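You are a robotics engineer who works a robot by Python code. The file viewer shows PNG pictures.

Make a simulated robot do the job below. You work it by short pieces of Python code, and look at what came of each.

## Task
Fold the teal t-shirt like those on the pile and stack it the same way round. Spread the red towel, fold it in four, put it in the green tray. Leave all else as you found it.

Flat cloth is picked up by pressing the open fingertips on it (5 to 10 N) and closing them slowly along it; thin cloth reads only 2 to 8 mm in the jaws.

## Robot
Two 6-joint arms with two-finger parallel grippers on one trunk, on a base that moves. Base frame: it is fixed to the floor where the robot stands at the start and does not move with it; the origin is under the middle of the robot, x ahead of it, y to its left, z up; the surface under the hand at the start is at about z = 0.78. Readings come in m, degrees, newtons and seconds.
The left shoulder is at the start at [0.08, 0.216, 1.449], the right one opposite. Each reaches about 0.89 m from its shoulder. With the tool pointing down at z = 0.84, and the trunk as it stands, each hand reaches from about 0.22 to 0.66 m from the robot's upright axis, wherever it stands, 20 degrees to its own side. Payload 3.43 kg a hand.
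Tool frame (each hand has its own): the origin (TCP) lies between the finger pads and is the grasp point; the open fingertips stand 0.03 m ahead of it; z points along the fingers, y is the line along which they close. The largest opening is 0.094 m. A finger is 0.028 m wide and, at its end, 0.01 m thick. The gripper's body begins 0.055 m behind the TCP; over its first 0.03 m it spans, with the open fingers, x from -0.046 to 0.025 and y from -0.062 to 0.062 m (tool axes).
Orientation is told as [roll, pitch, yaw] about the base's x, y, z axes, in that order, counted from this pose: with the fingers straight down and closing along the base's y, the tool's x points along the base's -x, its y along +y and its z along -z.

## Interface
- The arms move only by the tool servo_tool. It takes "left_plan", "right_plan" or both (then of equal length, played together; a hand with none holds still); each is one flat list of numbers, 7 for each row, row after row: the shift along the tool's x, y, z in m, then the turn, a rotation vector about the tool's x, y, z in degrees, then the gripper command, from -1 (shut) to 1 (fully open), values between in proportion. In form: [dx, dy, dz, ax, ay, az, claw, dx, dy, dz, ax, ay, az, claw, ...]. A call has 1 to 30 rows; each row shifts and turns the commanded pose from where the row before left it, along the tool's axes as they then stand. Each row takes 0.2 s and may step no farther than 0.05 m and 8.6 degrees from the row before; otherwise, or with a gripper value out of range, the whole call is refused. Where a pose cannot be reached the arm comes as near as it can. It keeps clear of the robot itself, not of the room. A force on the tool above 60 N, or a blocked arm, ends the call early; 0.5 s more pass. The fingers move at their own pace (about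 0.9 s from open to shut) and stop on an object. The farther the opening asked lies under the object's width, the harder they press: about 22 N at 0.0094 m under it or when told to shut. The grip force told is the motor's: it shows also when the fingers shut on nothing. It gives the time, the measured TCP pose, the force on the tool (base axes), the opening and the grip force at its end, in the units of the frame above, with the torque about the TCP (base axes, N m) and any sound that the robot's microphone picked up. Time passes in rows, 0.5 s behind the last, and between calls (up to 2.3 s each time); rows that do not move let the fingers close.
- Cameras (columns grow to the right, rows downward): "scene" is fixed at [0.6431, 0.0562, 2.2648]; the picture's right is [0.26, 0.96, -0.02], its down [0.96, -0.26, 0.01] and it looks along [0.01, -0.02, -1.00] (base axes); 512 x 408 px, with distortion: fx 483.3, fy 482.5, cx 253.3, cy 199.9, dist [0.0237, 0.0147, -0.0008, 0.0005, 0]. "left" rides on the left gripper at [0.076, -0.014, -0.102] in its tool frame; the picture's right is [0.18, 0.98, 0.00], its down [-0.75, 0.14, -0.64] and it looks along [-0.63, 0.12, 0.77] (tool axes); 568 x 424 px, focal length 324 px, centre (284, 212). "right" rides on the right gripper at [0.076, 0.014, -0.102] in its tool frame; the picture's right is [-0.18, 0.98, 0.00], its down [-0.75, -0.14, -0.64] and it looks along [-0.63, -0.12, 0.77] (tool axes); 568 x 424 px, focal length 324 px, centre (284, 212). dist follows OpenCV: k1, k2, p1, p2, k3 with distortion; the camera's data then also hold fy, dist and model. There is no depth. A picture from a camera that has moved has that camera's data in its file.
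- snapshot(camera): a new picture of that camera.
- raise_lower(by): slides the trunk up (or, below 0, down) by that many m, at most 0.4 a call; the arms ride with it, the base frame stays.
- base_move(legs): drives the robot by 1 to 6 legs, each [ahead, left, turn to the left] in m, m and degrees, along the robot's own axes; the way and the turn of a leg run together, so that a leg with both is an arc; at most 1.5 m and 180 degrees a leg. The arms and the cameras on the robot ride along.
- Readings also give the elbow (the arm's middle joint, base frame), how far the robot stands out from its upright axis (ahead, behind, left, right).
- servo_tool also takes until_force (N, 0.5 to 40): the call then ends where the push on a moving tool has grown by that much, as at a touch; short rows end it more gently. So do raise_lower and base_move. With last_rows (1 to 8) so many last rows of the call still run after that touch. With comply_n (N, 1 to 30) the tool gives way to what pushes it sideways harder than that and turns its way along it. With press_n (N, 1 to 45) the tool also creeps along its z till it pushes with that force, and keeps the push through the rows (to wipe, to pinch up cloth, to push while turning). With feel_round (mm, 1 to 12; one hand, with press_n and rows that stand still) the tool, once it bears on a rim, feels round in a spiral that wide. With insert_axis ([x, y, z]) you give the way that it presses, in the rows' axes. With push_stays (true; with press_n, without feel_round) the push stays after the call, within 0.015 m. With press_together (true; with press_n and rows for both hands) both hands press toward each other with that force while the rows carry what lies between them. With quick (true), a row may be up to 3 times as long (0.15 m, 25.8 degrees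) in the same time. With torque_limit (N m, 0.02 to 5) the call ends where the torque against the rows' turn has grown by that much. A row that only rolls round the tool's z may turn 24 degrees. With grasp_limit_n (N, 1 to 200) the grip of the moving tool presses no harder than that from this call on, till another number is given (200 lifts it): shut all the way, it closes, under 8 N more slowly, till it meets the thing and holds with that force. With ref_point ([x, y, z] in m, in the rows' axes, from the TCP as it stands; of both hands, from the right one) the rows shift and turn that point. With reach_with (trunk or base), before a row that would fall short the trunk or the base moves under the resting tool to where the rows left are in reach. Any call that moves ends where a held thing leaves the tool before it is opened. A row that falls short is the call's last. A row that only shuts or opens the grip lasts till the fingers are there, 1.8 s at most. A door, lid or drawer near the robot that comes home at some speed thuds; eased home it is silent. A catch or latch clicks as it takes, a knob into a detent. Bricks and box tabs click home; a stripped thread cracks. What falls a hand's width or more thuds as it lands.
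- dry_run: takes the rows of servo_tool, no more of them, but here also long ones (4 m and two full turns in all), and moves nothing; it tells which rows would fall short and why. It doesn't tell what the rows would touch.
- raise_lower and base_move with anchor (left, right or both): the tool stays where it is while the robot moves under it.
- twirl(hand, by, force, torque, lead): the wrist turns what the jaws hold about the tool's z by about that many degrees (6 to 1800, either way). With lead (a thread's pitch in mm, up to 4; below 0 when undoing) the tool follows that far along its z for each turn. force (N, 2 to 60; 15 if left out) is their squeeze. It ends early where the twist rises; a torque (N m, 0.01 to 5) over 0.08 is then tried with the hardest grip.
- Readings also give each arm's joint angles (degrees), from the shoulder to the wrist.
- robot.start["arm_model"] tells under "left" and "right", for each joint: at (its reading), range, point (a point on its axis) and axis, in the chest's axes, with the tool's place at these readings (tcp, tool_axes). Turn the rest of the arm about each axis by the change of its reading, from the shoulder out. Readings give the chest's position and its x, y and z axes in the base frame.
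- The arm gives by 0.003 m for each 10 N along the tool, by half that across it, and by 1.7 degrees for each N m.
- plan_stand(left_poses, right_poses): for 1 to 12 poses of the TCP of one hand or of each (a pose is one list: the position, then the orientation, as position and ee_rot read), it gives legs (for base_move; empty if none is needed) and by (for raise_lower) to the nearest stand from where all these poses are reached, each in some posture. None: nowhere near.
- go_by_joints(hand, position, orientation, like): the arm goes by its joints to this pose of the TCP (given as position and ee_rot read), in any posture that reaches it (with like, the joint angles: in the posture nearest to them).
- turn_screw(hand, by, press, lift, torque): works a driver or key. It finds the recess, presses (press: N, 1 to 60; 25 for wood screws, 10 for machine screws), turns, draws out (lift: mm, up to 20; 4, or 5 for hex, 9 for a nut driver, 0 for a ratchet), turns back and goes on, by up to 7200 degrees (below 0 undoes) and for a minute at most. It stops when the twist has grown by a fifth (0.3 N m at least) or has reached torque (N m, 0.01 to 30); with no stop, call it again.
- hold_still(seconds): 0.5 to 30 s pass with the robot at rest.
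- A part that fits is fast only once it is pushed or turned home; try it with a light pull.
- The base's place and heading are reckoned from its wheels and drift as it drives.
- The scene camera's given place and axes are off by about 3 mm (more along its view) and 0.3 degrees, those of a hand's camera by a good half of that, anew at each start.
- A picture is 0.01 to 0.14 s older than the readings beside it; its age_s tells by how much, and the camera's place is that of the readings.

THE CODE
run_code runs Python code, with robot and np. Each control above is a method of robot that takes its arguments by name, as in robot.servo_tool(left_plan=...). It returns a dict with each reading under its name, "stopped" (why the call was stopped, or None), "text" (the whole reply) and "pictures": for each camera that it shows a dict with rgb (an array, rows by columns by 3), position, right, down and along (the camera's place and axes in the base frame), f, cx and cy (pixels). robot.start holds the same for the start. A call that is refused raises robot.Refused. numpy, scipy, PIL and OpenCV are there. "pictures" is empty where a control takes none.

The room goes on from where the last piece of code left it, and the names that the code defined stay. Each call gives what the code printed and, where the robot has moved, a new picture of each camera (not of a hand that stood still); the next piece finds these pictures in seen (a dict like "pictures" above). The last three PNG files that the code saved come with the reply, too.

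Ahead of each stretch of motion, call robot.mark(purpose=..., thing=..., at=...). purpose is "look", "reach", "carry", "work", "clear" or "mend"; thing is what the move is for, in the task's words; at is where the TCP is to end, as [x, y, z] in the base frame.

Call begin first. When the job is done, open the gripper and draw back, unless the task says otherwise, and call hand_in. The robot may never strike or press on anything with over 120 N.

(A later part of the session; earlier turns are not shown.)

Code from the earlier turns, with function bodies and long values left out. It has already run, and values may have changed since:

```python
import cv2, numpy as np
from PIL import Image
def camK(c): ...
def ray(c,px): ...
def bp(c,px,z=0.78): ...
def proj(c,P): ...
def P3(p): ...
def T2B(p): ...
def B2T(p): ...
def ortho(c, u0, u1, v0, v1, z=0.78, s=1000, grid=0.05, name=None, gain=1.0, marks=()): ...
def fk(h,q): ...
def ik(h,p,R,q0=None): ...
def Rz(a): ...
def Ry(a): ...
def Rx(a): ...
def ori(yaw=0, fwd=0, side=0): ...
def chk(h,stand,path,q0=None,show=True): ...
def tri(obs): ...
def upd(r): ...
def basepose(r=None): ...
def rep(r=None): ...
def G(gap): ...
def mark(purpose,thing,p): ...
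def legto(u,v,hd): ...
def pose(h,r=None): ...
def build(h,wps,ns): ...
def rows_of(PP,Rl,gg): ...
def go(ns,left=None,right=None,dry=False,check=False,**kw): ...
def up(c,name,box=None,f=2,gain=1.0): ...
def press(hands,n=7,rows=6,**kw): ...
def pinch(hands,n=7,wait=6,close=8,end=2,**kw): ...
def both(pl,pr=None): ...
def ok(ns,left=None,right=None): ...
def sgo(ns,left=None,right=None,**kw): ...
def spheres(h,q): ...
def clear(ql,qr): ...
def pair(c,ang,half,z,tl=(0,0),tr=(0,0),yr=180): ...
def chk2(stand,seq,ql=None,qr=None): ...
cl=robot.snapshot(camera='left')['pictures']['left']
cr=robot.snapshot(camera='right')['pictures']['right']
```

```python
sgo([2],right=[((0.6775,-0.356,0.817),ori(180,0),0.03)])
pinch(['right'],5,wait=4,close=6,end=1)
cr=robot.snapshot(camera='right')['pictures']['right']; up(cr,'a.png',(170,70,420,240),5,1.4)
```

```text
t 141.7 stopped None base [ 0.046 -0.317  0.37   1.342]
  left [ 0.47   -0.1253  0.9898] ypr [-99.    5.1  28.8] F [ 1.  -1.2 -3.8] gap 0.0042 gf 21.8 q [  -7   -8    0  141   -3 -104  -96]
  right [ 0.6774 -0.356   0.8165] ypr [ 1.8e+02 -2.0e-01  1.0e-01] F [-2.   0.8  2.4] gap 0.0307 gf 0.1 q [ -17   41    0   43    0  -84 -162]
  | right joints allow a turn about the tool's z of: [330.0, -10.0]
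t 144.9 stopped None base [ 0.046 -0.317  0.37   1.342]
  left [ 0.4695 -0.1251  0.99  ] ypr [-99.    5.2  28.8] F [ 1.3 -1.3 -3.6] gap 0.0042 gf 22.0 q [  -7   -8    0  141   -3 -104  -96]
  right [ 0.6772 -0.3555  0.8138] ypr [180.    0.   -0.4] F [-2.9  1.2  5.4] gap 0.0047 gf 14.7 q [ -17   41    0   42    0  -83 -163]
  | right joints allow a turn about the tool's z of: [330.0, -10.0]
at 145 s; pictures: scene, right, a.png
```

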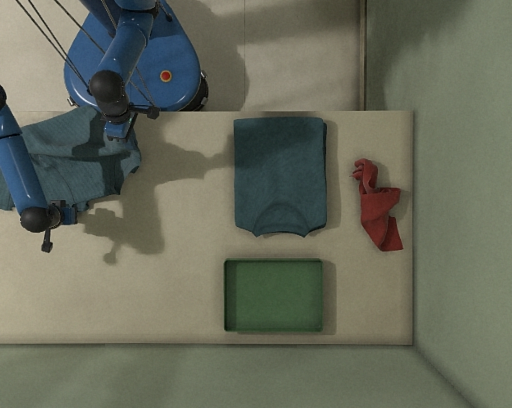

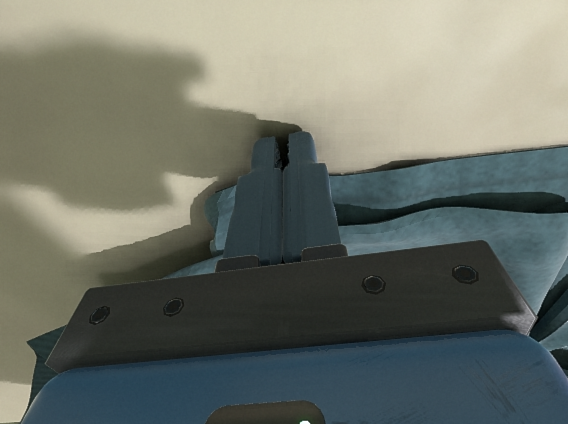

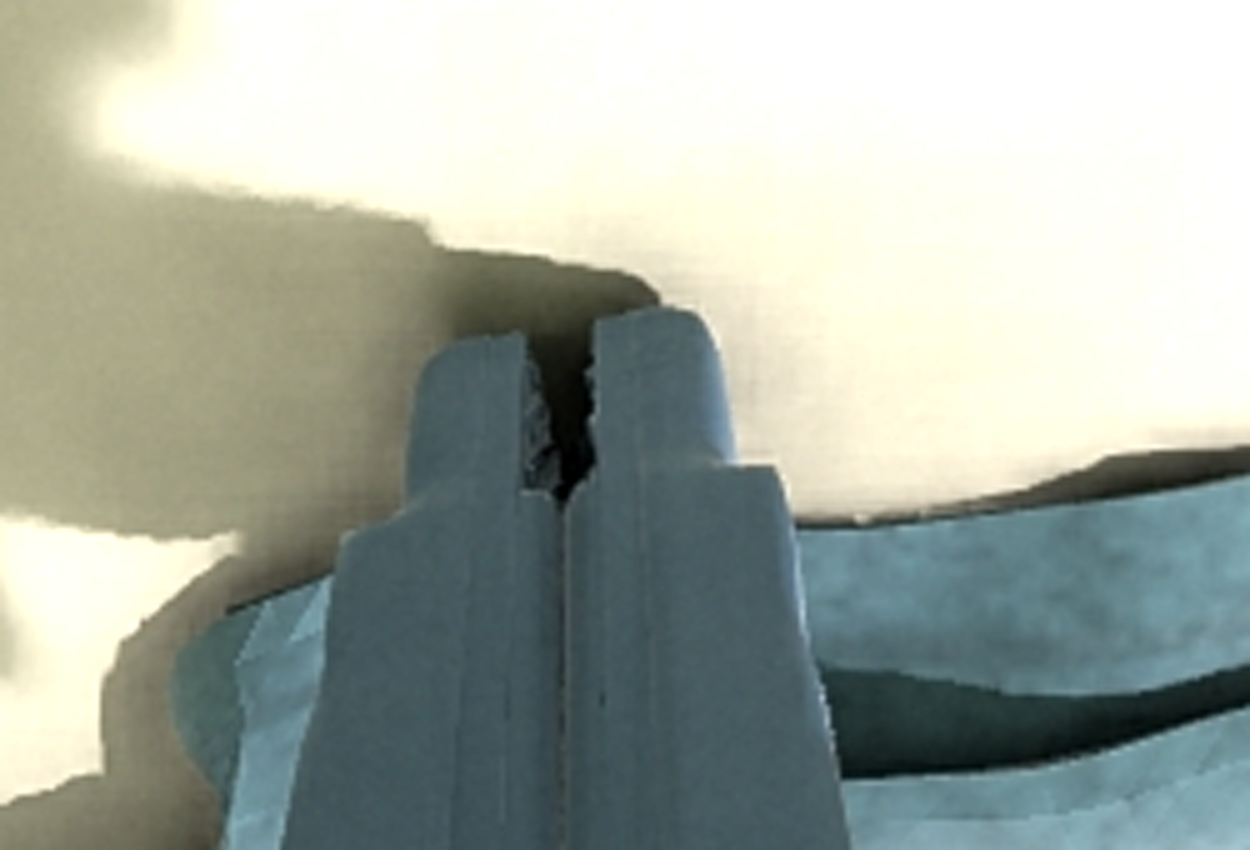

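```python
mark('mend','teal t-shirt',(0.68,-0.40,0.93))
sgo([4,7],left=[((0.49,-0.07,1.01),ori(-95,29)),((0.54,0.03,1.06),ori(-90,30))],right=[((0.682,-0.355,0.86),ori(175,0)),((0.68,-0.39,0.93),ori(145,5))])
ortho(robot.snapshot(camera='scene')['pictures']['scene'],0.25,0.85,-0.62,0.15,z=0.785,s=1600,name='c.png',gain=1.6);
```

```text
t 147.5 stopped None base [ 0.046 -0.317  0.37   1.342]
  left [0.5406 0.0305 1.0567] ypr [-89.4   0.1  30.3] F [ 0.1 -0.6 -2.9] gap 0.0042 gf 22.5 q [  22   14    0  131   12 -115 -104]
  right [ 0.679  -0.3894  0.928 ] ypr [144.8   4.5  -2.8] F [-0.7 -0.9 -0.3] gap 0.0047 gf 14.3 q [ -15   35    0   74   -2 -104 -130]
  | left joints allow a turn about the tool's z of: [0.0, 0.0]
  | right joints allow a turn about the tool's z of: [300.0, -40.0]
at 148 s; pictures: scene, right, left, c.png
```

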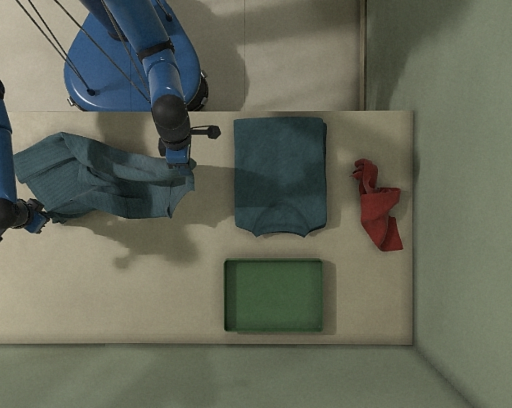

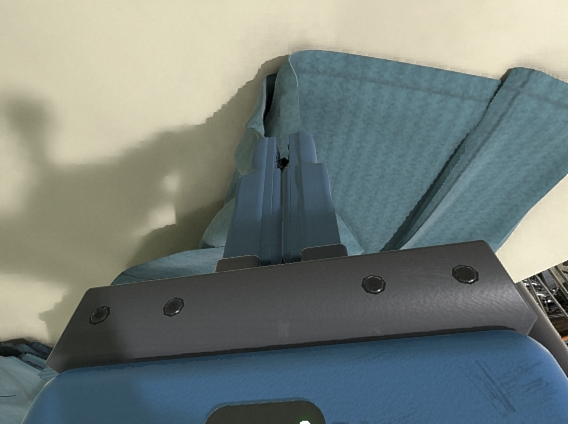

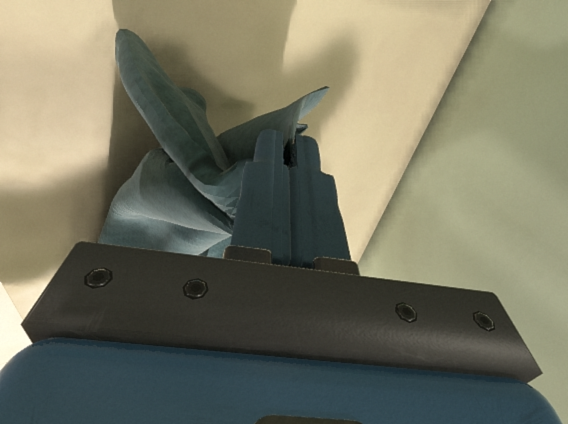

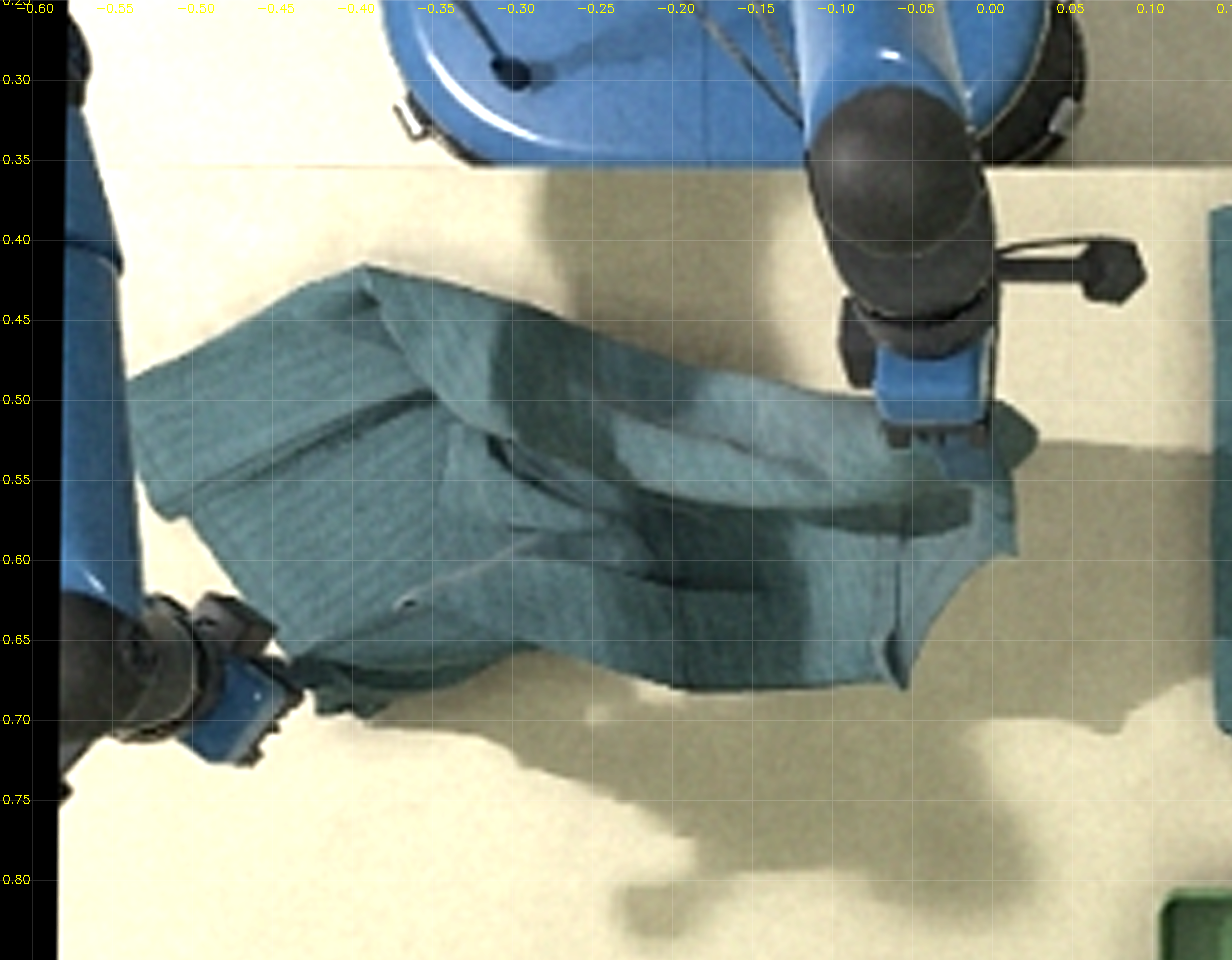

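```python
mark('mend','teal t-shirt',(0.76,-0.62,1.46))
r=upd(robot.raise_lower(by=0.16)); rep()
sgo([7,8,6],left=[((0.60,0.02,1.24),ori(-90,36)),((0.69,0.01,1.32),ori(-90,43)),((0.76,0.005,1.375),ori(-90,46))],
            right=[((0.68,-0.50,1.22),ori(115,28)),((0.71,-0.59,1.38),ori(95,44)),((0.76,-0.62,1.465),ori(90,50))])
up(robot.snapshot(camera='scene')['pictures']['scene'],'a.png',(0,90,260,350),4,1.5)
```

```text
t 150.3 stopped None base [ 0.046 -0.317  0.37   1.502]
  left [0.5409 0.0306 1.2161] ypr [-89.5  -0.3  30.3] F [-0.1 -0.5 -3.7] gap 0.0042 gf 21.8 q [  22   13    0  131   12 -115 -104]
  right [ 0.6794 -0.3893  1.0875] ypr [144.9   4.5  -2.8] F [-1.6  1.7  1.3] gap 0.0047 gf 14.1 q [ -15   35    0   74   -2 -103 -131]
t 155.3 stopped None base [ 0.046 -0.317  0.37   1.502]
  left [0.7594 0.0033 1.3758] ypr [-90.   -0.1  46. ] F [ 0.9 -0.8 -4.5] gap 0.0042 gf 21.7 q [  12   46    0  100    9 -100  -97]
  right [ 0.7613 -0.6198  1.4646] ypr [ 89.9   0.1 -49.9] F [-1.8  1.   0.9] gap 0.0044 gf 13.9 q [  11   55    0  100    8 -106  -95]
  | left joints allow a turn about the tool's z of: [70.0, -270.0]
  | right joints allow a turn about the tool's z of: [260.0, -70.0]
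at 156 s; pictures: scene, right, left, a.png
```

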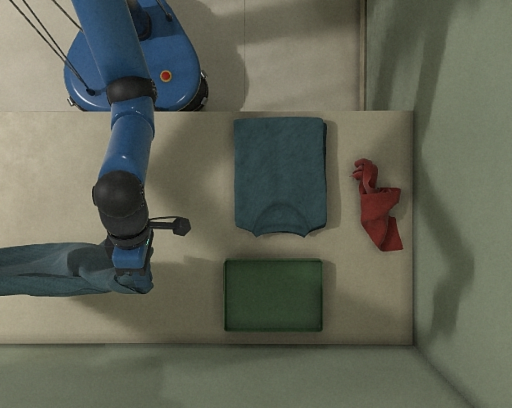

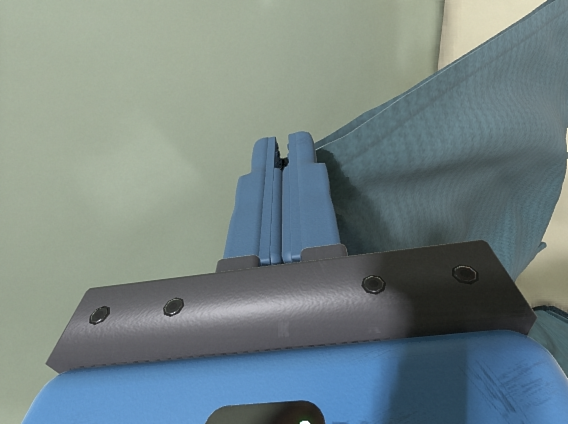

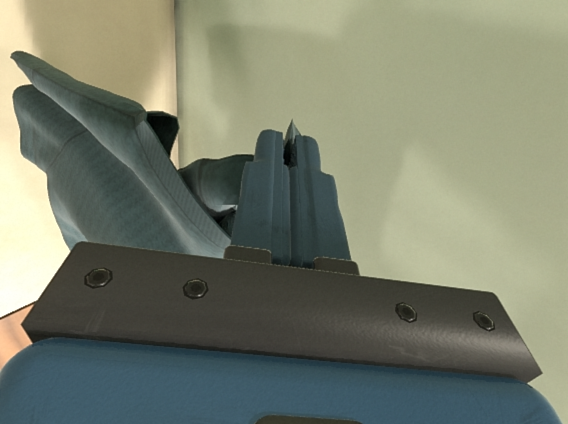

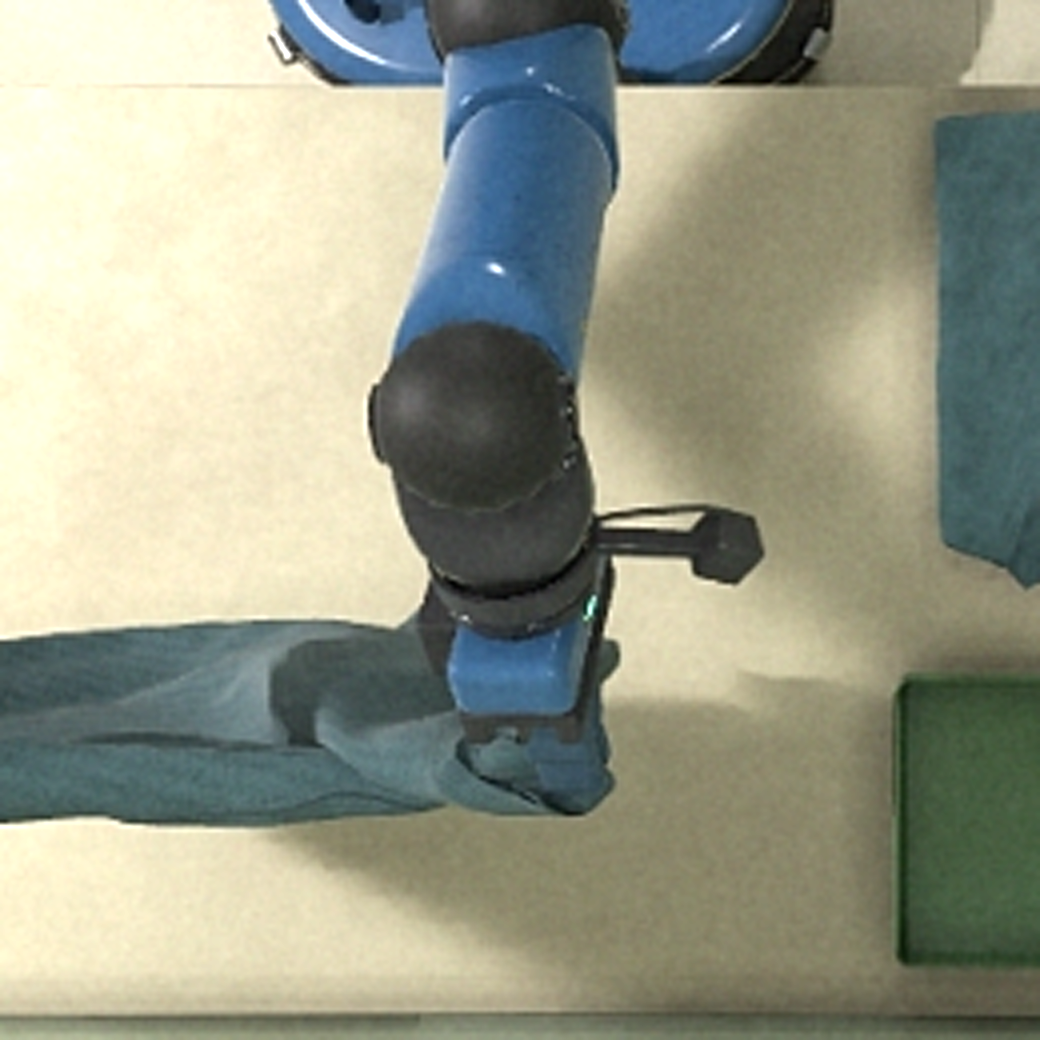

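```python
mark('mend','teal t-shirt',(0.88,-0.635,1.45))
sgo([7],left=[((0.885,0.018,1.355),ori(-90,52))],right=[((0.875,-0.634,1.455),ori(90,55))])
up(robot.snapshot(camera='scene')['pictures']['scene'],'a.png',(0,150,260,400),4,1.7)
up(robot.snapshot(camera='left')['pictures']['left'],'b.png',(0,20,340,290),3,1.5)
```

```text
t 157.7 stopped None base [ 0.046 -0.317  0.37   1.502]
  left [0.8859 0.0182 1.3551] ypr [-90.    0.1  52. ] F [ 0.2 -0.5 -3. ] gap 0.0042 gf 22.5 q [  11   57    0   67    9  -72 -100]
  right [ 0.8755 -0.6332  1.4548] ypr [ 90.   0. -55.] F [-3.1  1.1 -0.3] gap 0.0044 gf 13.3 q [ 10  63   0  73   8 -81 -97]
  | left joints allow a turn about the tool's z of: [70.0, -270.0]
  | right joints allow a turn about the tool's z of: [270.0, -70.0]
at 159 s; pictures: scene, right, left, a.png, b.png
```

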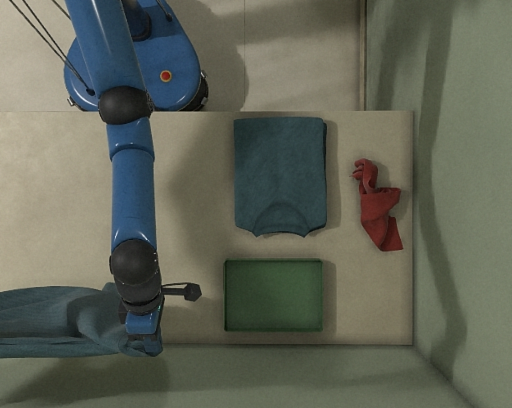

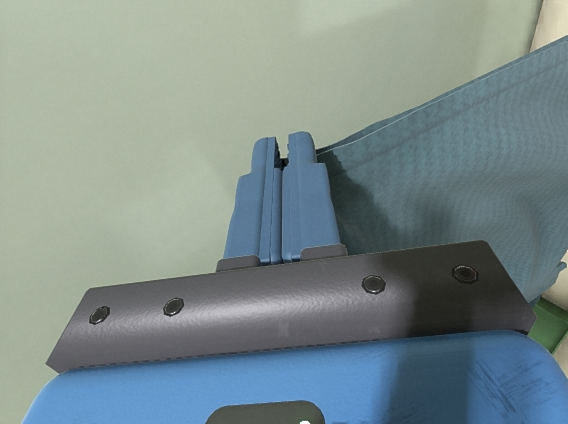

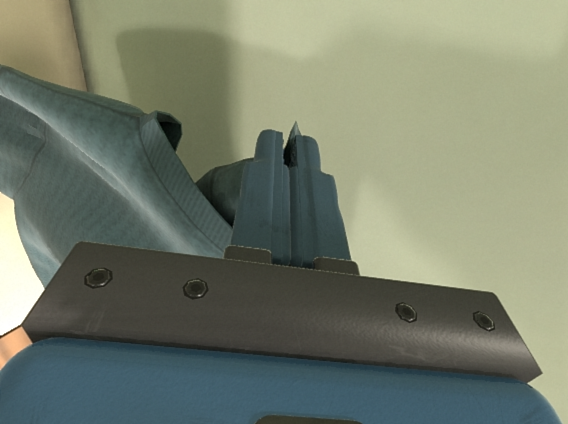

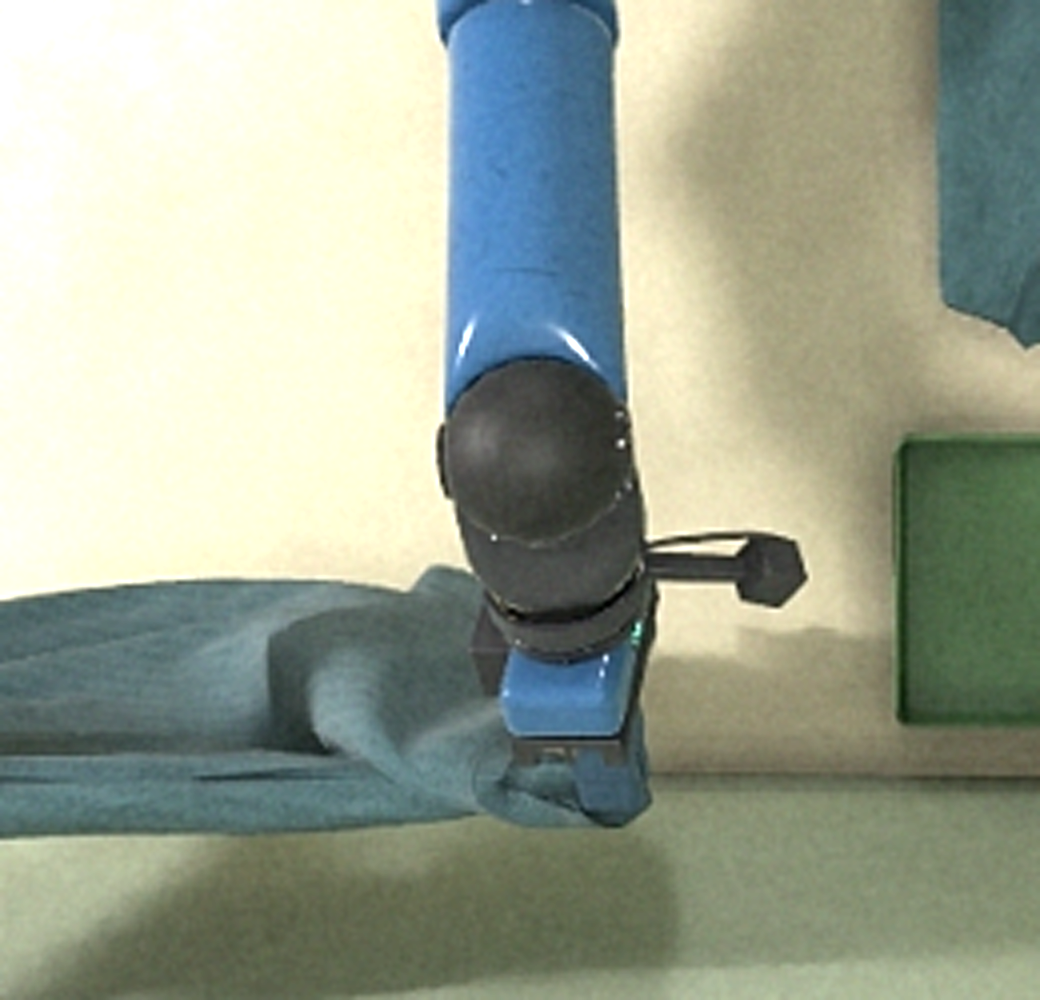

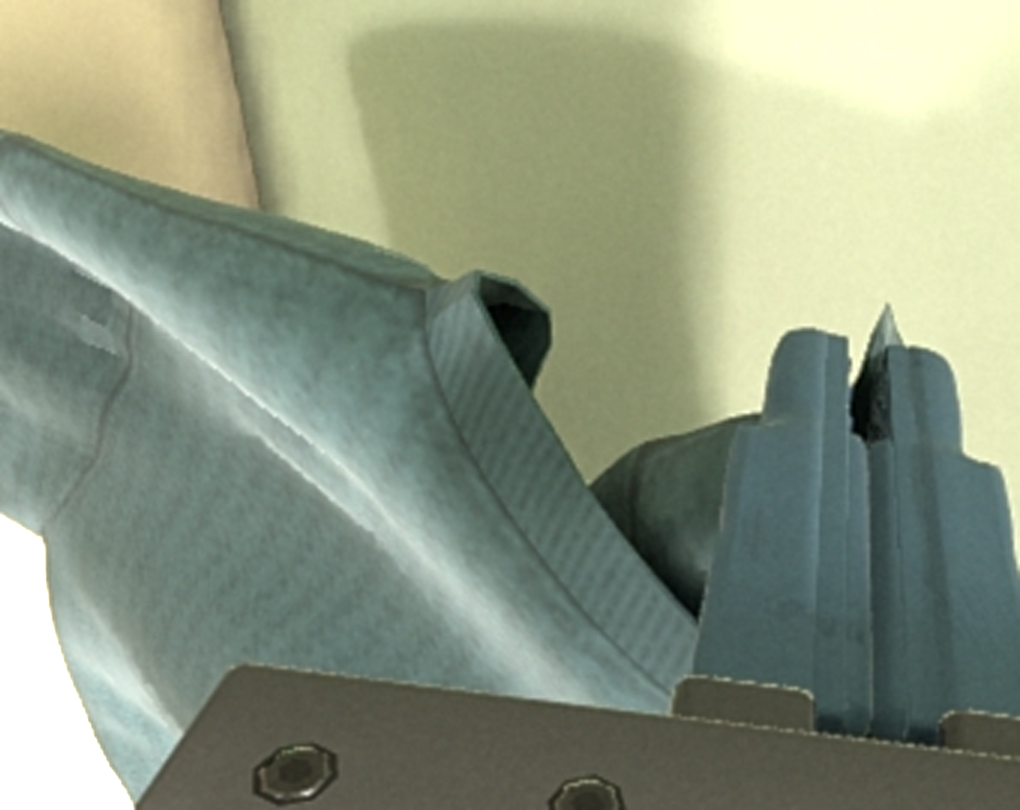

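```python
def avgshot(cam,n=8):
    ims=[robot.snapshot(camera=cam)['pictures'][cam] for _ in range(n)]
    c=dict(ims[0]); c['rgb']=np.mean([i['rgb'].astype(np.float32) for i in ims],0); return c
def enh(c,name,box,f,lo=15,hi=120):
    im=c['rgb'][box[1]:box[3],box[0]:box[2]].astype(np.float32)
    im=cv2.resize(im,None,fx=f,fy=f,interpolation=cv2.INTER_CUBIC)
    Image.fromarray(np.clip((im-lo)/(hi-lo)*255,0,255).astype(np.uint8)).save(name)
enh(avgshot('scene'),'a.png',(0,265,180,375),8,25,125)
enh(avgshot('right',3),'b.png',(290,20,568,340),3,30,170)
enh(avgshot('left',3),'c.png',(0,50,330,310),4,15,150)
```

```text
at 160 s; pictures: a.png, b.png, c.png
```

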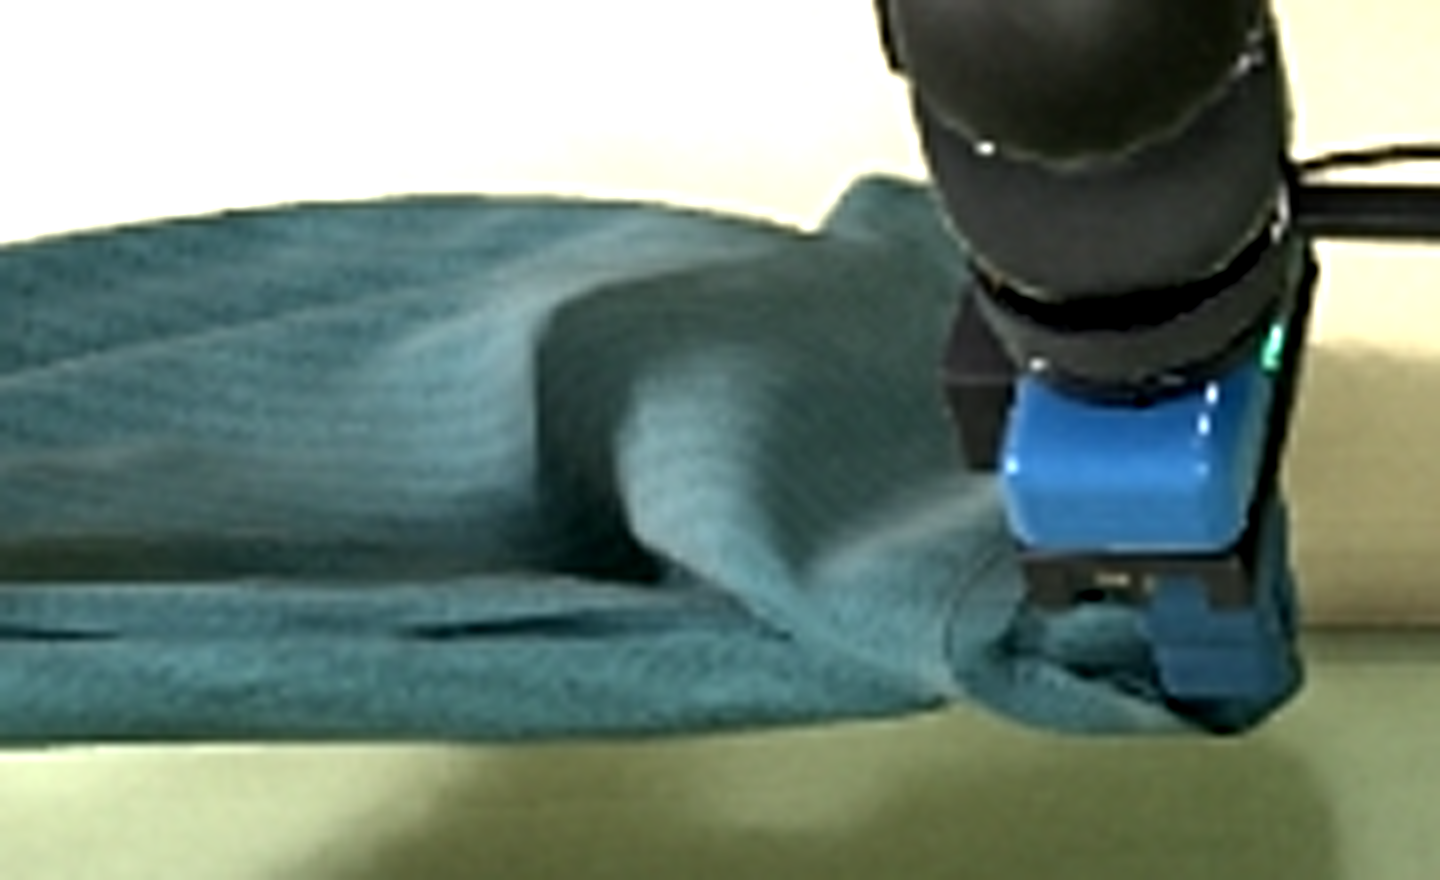

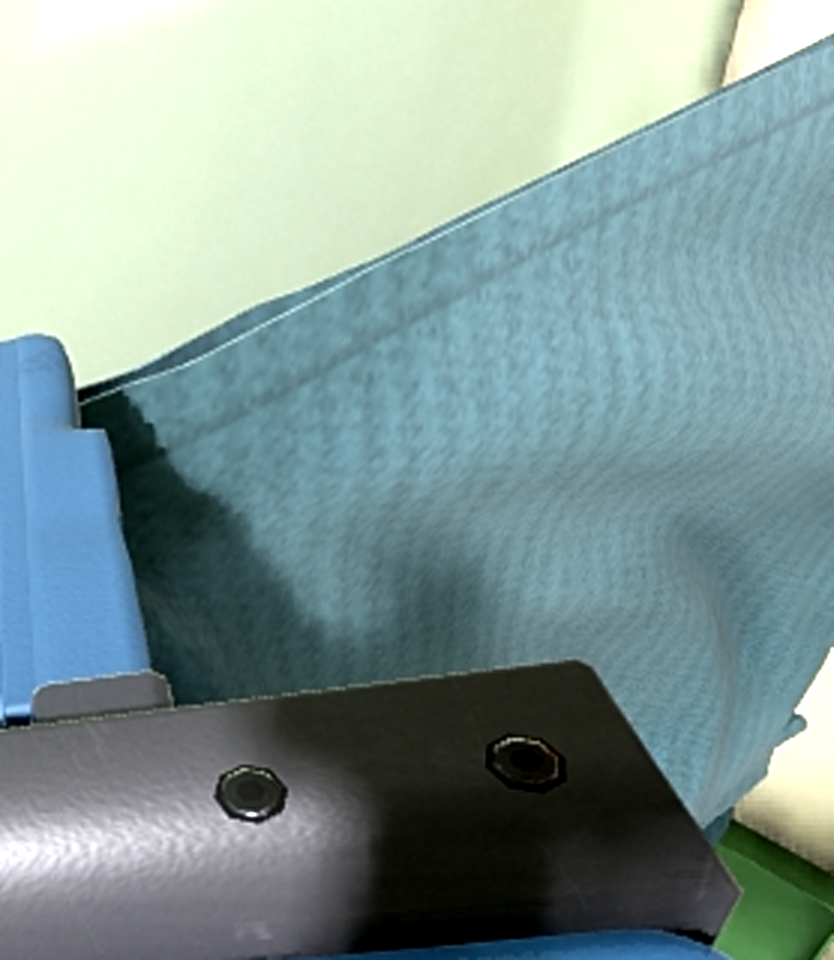

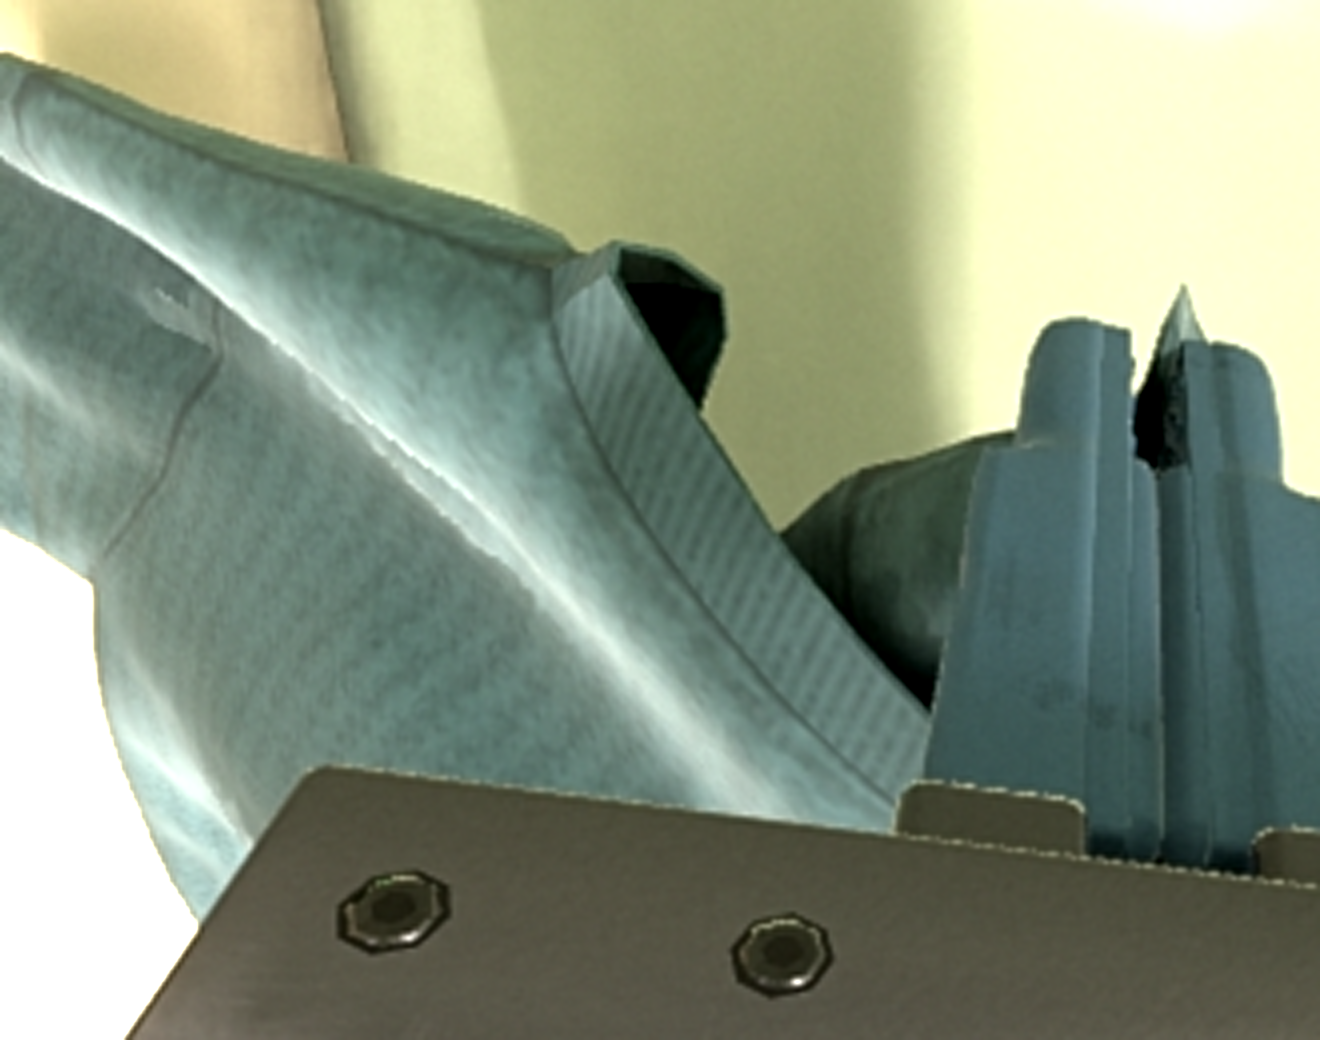

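```python
# (uL,zL,fL),(uR,zR,fR)
prof=[((0.885,1.31,48),(0.875,1.41,52)),((0.82,1.21,38),(0.81,1.31,42)),((0.66,1.05,22),(0.65,1.15,27)),((0.50,0.90,12),(0.49,1.0,14)),((0.425,0.84,6),(0.385,0.90,4)),((0.405,0.826,5),(0.315,0.835,-4))]
L=[((l[0],0.018,l[1]),ori(-90,l[2])) for l,r_ in prof]; R=[((r_[0],-0.634,r_[1]),ori(90,r_[2])) for l,r_ in prof]
for l,r_ in zip(L,R): print(np.linalg.norm(np.array(l[0])-r_[0]).round(3),end=' ')
print(ok([2,4,7,7,5,4],L,R))
```

```text
0.66 0.66 0.66 0.66 0.656 0.658 True
at 160 s; pictures: scene
```

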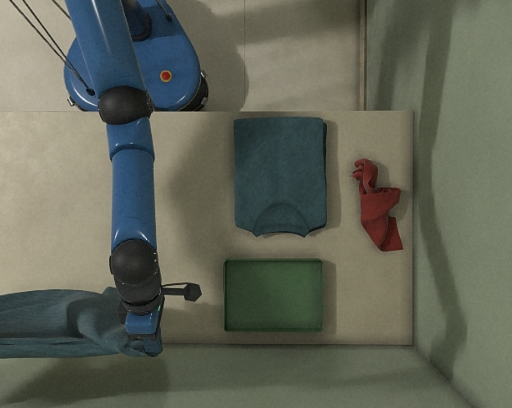

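```python
mark('mend','teal t-shirt',(0.315,-0.634,0.835))
L1=L[:3]+[((0.60,0.018,1.02),ori(-90,19))]; R1=R[:3]+[((0.59,-0.634,1.11),ori(90,23))]
sgo([2,4,7,3],L1,R1)
c=avgshot('scene',4); ortho(c,0.4,1.1,-0.62,0.15,z=0.785,s=1600,name='c.png',gain=1.8);
```

```text
t 164.1 stopped None base [ 0.046 -0.317  0.37   1.502]
  left [0.5983 0.0202 1.0203] ypr [-90.2   0.   19.3] F [ 1.5 -2.4 -2.4] gap 0.004 gf 22.3 q [  16   12    0   96    5  -89 -106]
  right [ 0.5879 -0.635   1.111 ] ypr [ 90.1  -0.2 -23.2] F [-1.2  3.2  1.8] gap 0.0043 gf 13.7 q [  16   12    0  112    6 -101 -103]
  | left joints allow a turn about the tool's z of: [60.0, -270.0]
  | right joints allow a turn about the tool's z of: [270.0, -60.0]
at 165 s; pictures: scene, right, left, c.png
```

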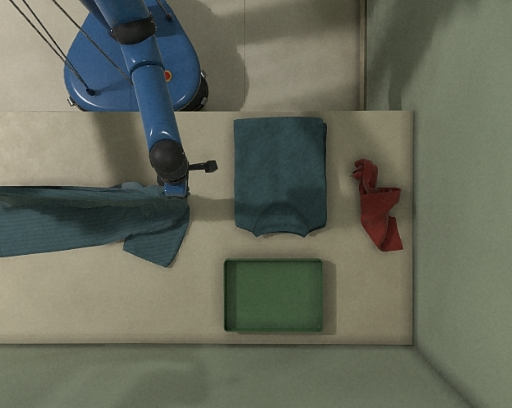

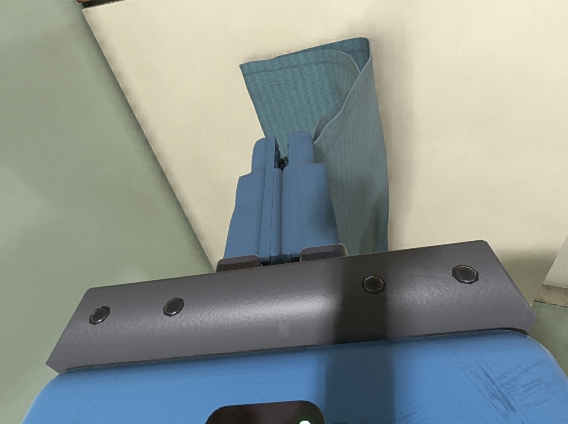

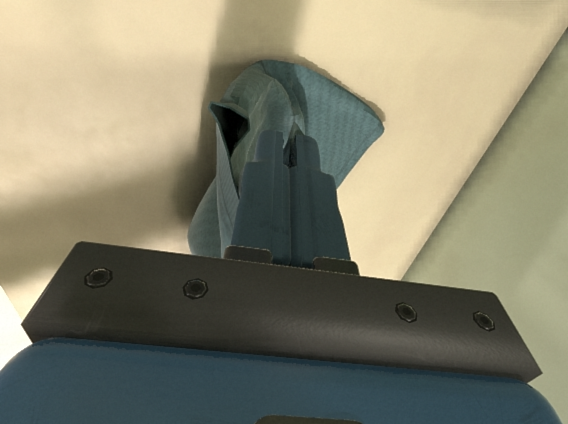

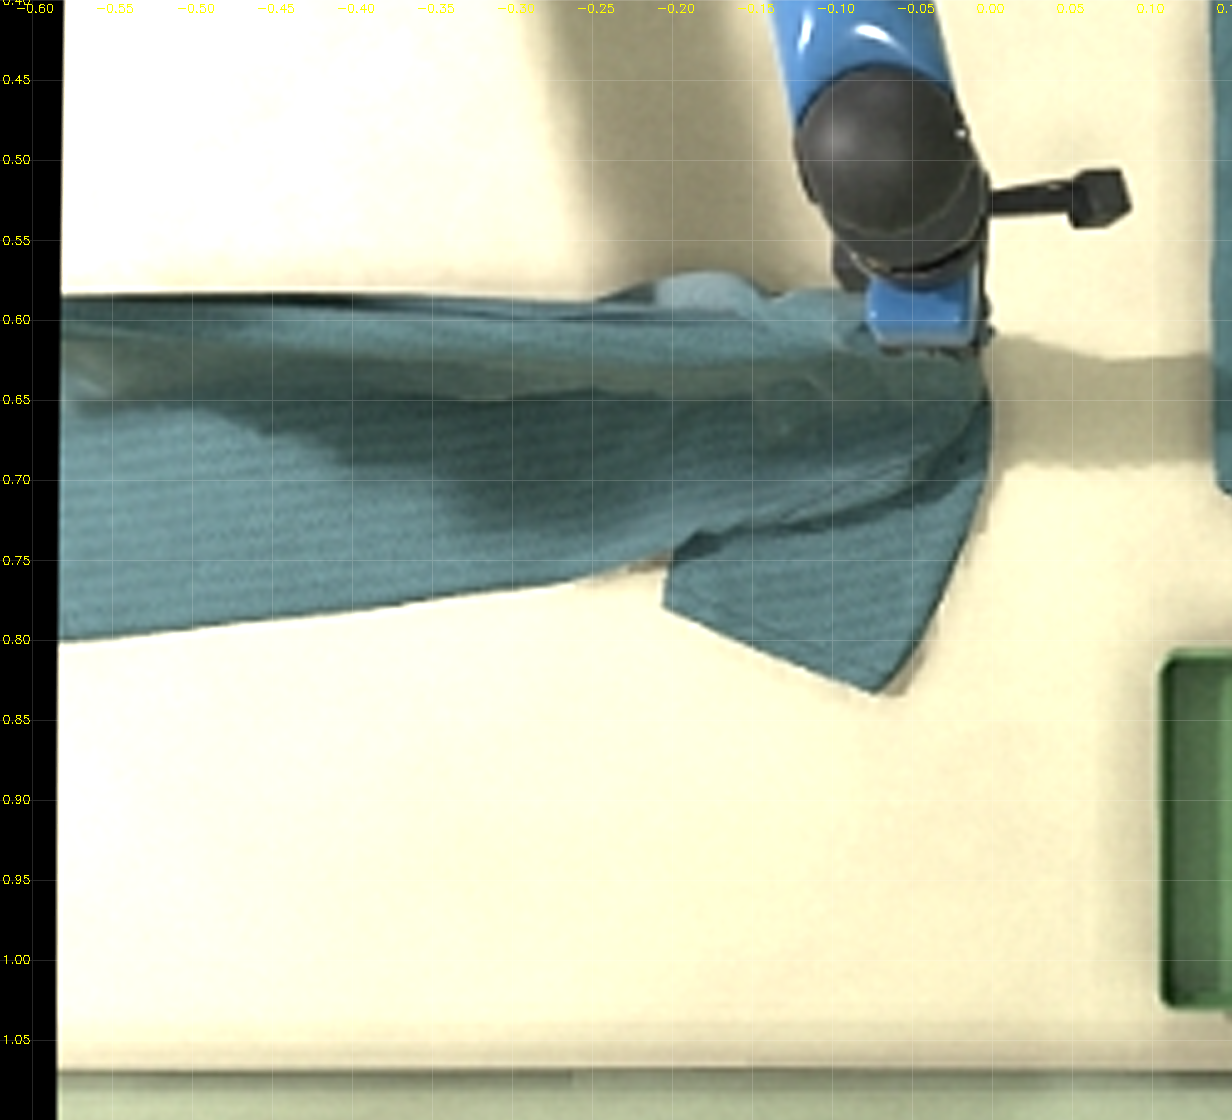

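```python
prof=[((0.50,0.925,12),(0.475,1.0,14)),((0.425,0.845,6),(0.375,0.895,4)),((0.405,0.828,5),(0.31,0.835,-4))]
L=[((l[0],0.018,l[1]),ori(-90,l[2])) for l,r_ in prof]; R=[((r_[0],-0.634,r_[1]),ori(90,r_[2])) for l,r_ in prof]
sgo([6,6,5],L,R)
c=avgshot('scene',4); ortho(c,0.25,1.0,-0.62,0.15,z=0.785,s=1600,name='c.png',gain=1.8);
```

```text
t 169.3 stopped None base [ 0.046 -0.317  0.37   1.502]
  left [0.4049 0.0176 0.8288] ypr [-90.    0.1   4.9] F [ 0.6 -2.  -1.1] gap 0.0039 gf 22.3 q [  24   -8    0   86    2  -73 -114]
  right [ 0.3093 -0.6354  0.8358] ypr [90.1  0.2  4.1] F [-0.6  2.   2.5] gap 0.0038 gf 22.1 q [  28  -18    0   96   -2  -81 -118]
  | left joints allow a turn about the tool's z of: [50.0, -280.0]
  | right joints allow a turn about the tool's z of: [290.0, -50.0]
at 170 s; pictures: scene, right, left, c.png
```

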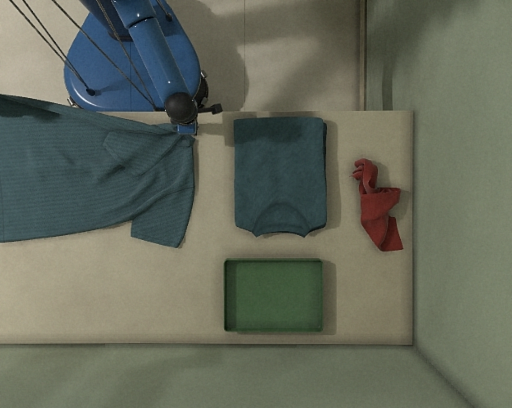

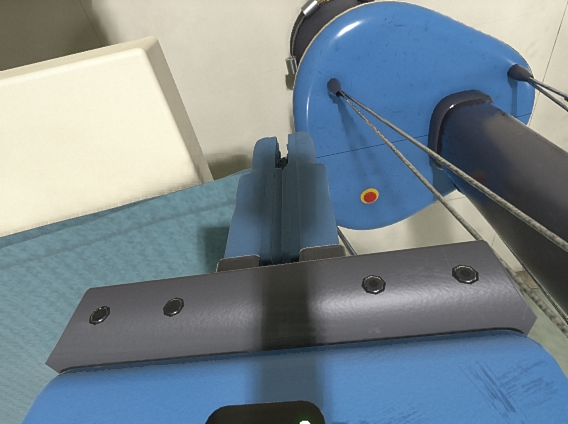

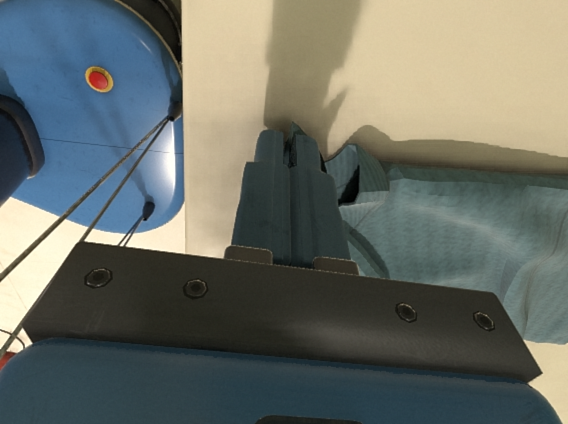

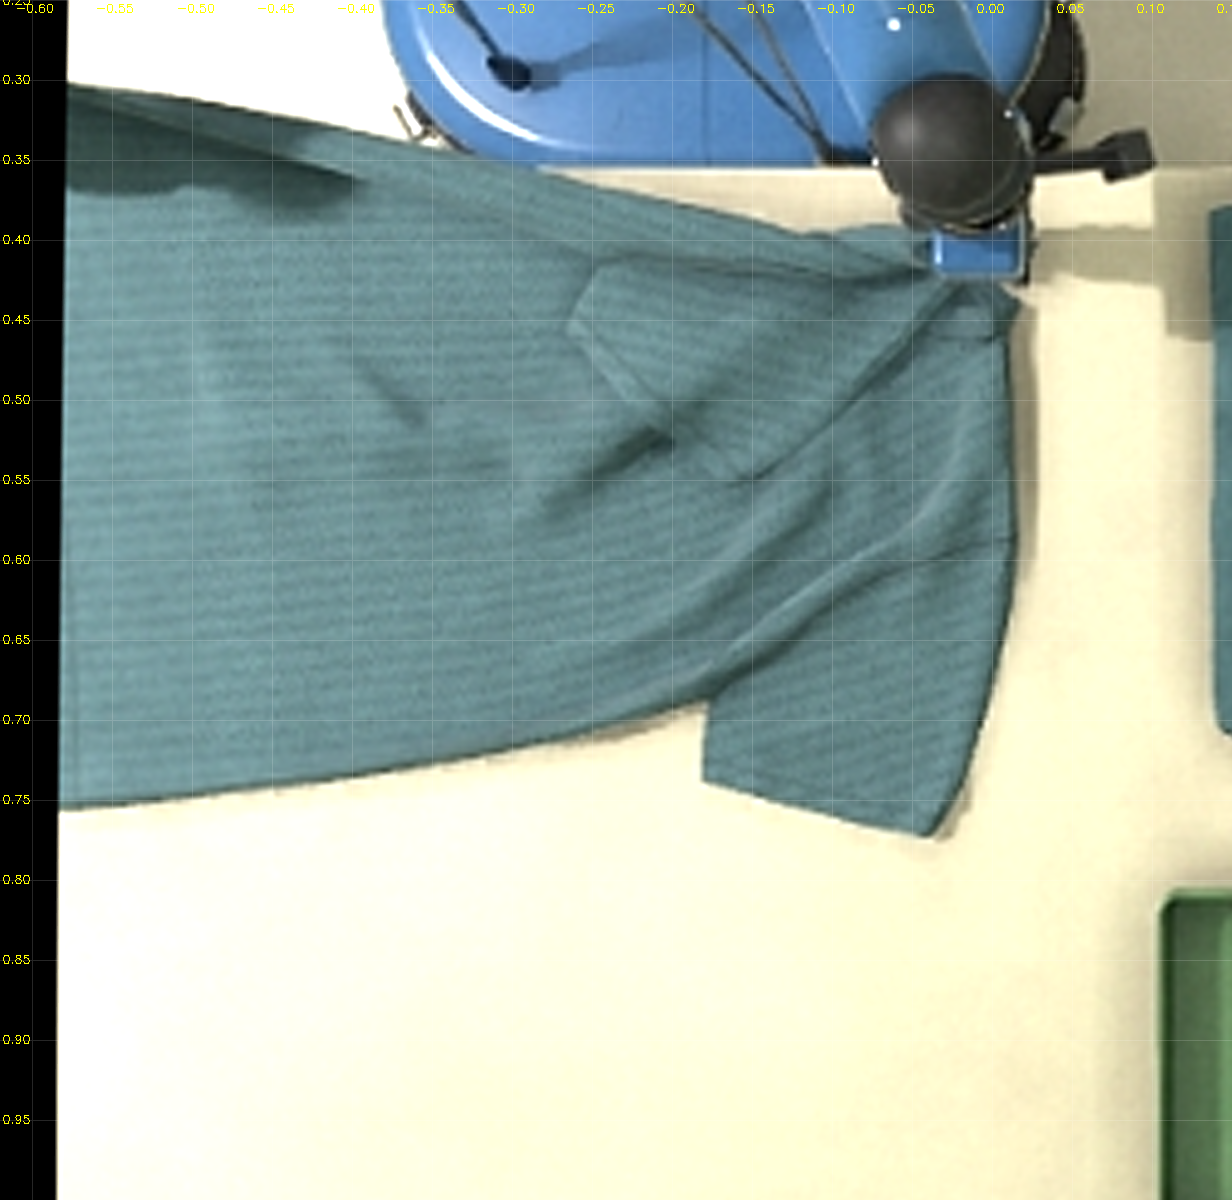

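```python
mark('mend','teal t-shirt',(0.648,-0.57,0.812))
sgo([3,3,9],left=[((0.405,0.02,0.832),ori(-90,5),0.04),((0.41,0.022,0.89),ori(-90,5),0.05),((0.515,-0.008,0.965),ori(-72,0),0.05)],
            right=[((0.31,-0.637,0.838),ori(90,-4),0.04),((0.33,-0.637,0.89),ori(90,0),0.05),((0.648,-0.572,0.965),ori(94,0),0.05)])
r=upd(robot.raise_lower(by=-0.10)); rep()
c=avgshot('scene',4); ortho(c,0.25,0.85,-0.62,0.15,z=0.785,s=1600,name='c.png',gain=1.8)
cl=avgshot('left',2); cr=avgshot('right',2)
ortho(cl,0.35,0.7,-0.15,0.08,z=0.785,s=3000,name='a.png',gain=1.5,grid=0.02)
ortho(cr,0.5,0.82,-0.65,-0.45,z=0.783,s=3000,name='b.png',gain=1.3,grid=0.02);
```

```text
right step too long 0.05622270049326134 1.333333333333334
Traceback (most recent call last):
  File "code52", line 3, in <module>
    sgo([3,3,9],left=[((0.405,0.02,0.832),ori(-90,5),0.04),((0.41,0.022,0.89),ori(-90,5),0.05),((0.515,-0.008,0.965),ori(-72,0),0.05)],
    ~~~^^^^^^^^^^^^^^^^^^^^^^^^^^^^^^^^^^^^^^^^^^^^^^^^^^^^^^^^^^^^^^^^^^^^^^^^^^^^^^^^^^^^^^^^^^^^^^^^^^^^^^^^^^^^^^^^^^^^^^^^^^^^^^^^
  File "code21", line 14, in sgo
    if not ok(ns,left,right): raise RuntimeError('not run')
                              ^^^^^^^^^^^^^^^^^^^^^^^^^^^^^
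RuntimeError: not run
at 170 s; pictures: none, as the robot has not moved
```

```python
mark('mend','teal t-shirt',(0.648,-0.57,0.812))
sgo([3,3,12],left=[((0.405,0.02,0.832),ori(-90,5),0.04),((0.41,0.022,0.89),ori(-90,5),0.05),((0.515,-0.008,0.965),ori(-72,0),0.05)],
            right=[((0.31,-0.637,0.838),ori(90,-4),0.04),((0.33,-0.637,0.89),ori(90,0),0.05),((0.648,-0.572,0.965),ori(94,0),0.05)])
r=upd(robot.raise_lower(by=-0.10)); rep()
c=avgshot('scene',4); ortho(c,0.25,0.85,-0.62,0.15,z=0.785,s=1600,name='c.png',gain=1.8)
cl=avgshot('left',2); cr=avgshot('right',2)
ortho(cl,0.35,0.7,-0.15,0.08,z=0.785,s=3000,name='a.png',gain=1.5,grid=0.02)
ortho(cr,0.5,0.82,-0.65,-0.45,z=0.783,s=3000,name='b.png',gain=1.3,grid=0.02);
```

```text
right hand would fall short: row 4, 5 (row 4: the arm would meet the robot's body; short by 0.005 m and 0.0 degrees; another posture of the arm reaches the last pose; with reach_with the robot looks for a place from which the rows are in reach)
Traceback (most recent call last):
  File "code53", line 3, in <module>
    sgo([3,3,12],left=[((0.405,0.02,0.832),ori(-90,5),0.04),((0.41,0.022,0.89),ori(-90,5),0.05),((0.515,-0.008,0.965),ori(-72,0),0.05)],
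    ~~~^^^^^^^^^^^^^^^^^^^^^^^^^^^^^^^^^^^^^^^^^^^^^^^^^^^^^^^^^^^^^^^^^^^^^^^^^^^^^^^^^^^^^^^^^^^^^^^^^^^^^^^^^^^^^^^^^^^^^^^^^^^^^^^^^
  File "code21", line 14, in sgo
    if not ok(ns,left,right): raise RuntimeError('not run')
                              ^^^^^^^^^^^^^^^^^^^^^^^^^^^^^
RuntimeError: not run
at 170 s; pictures: scene
```

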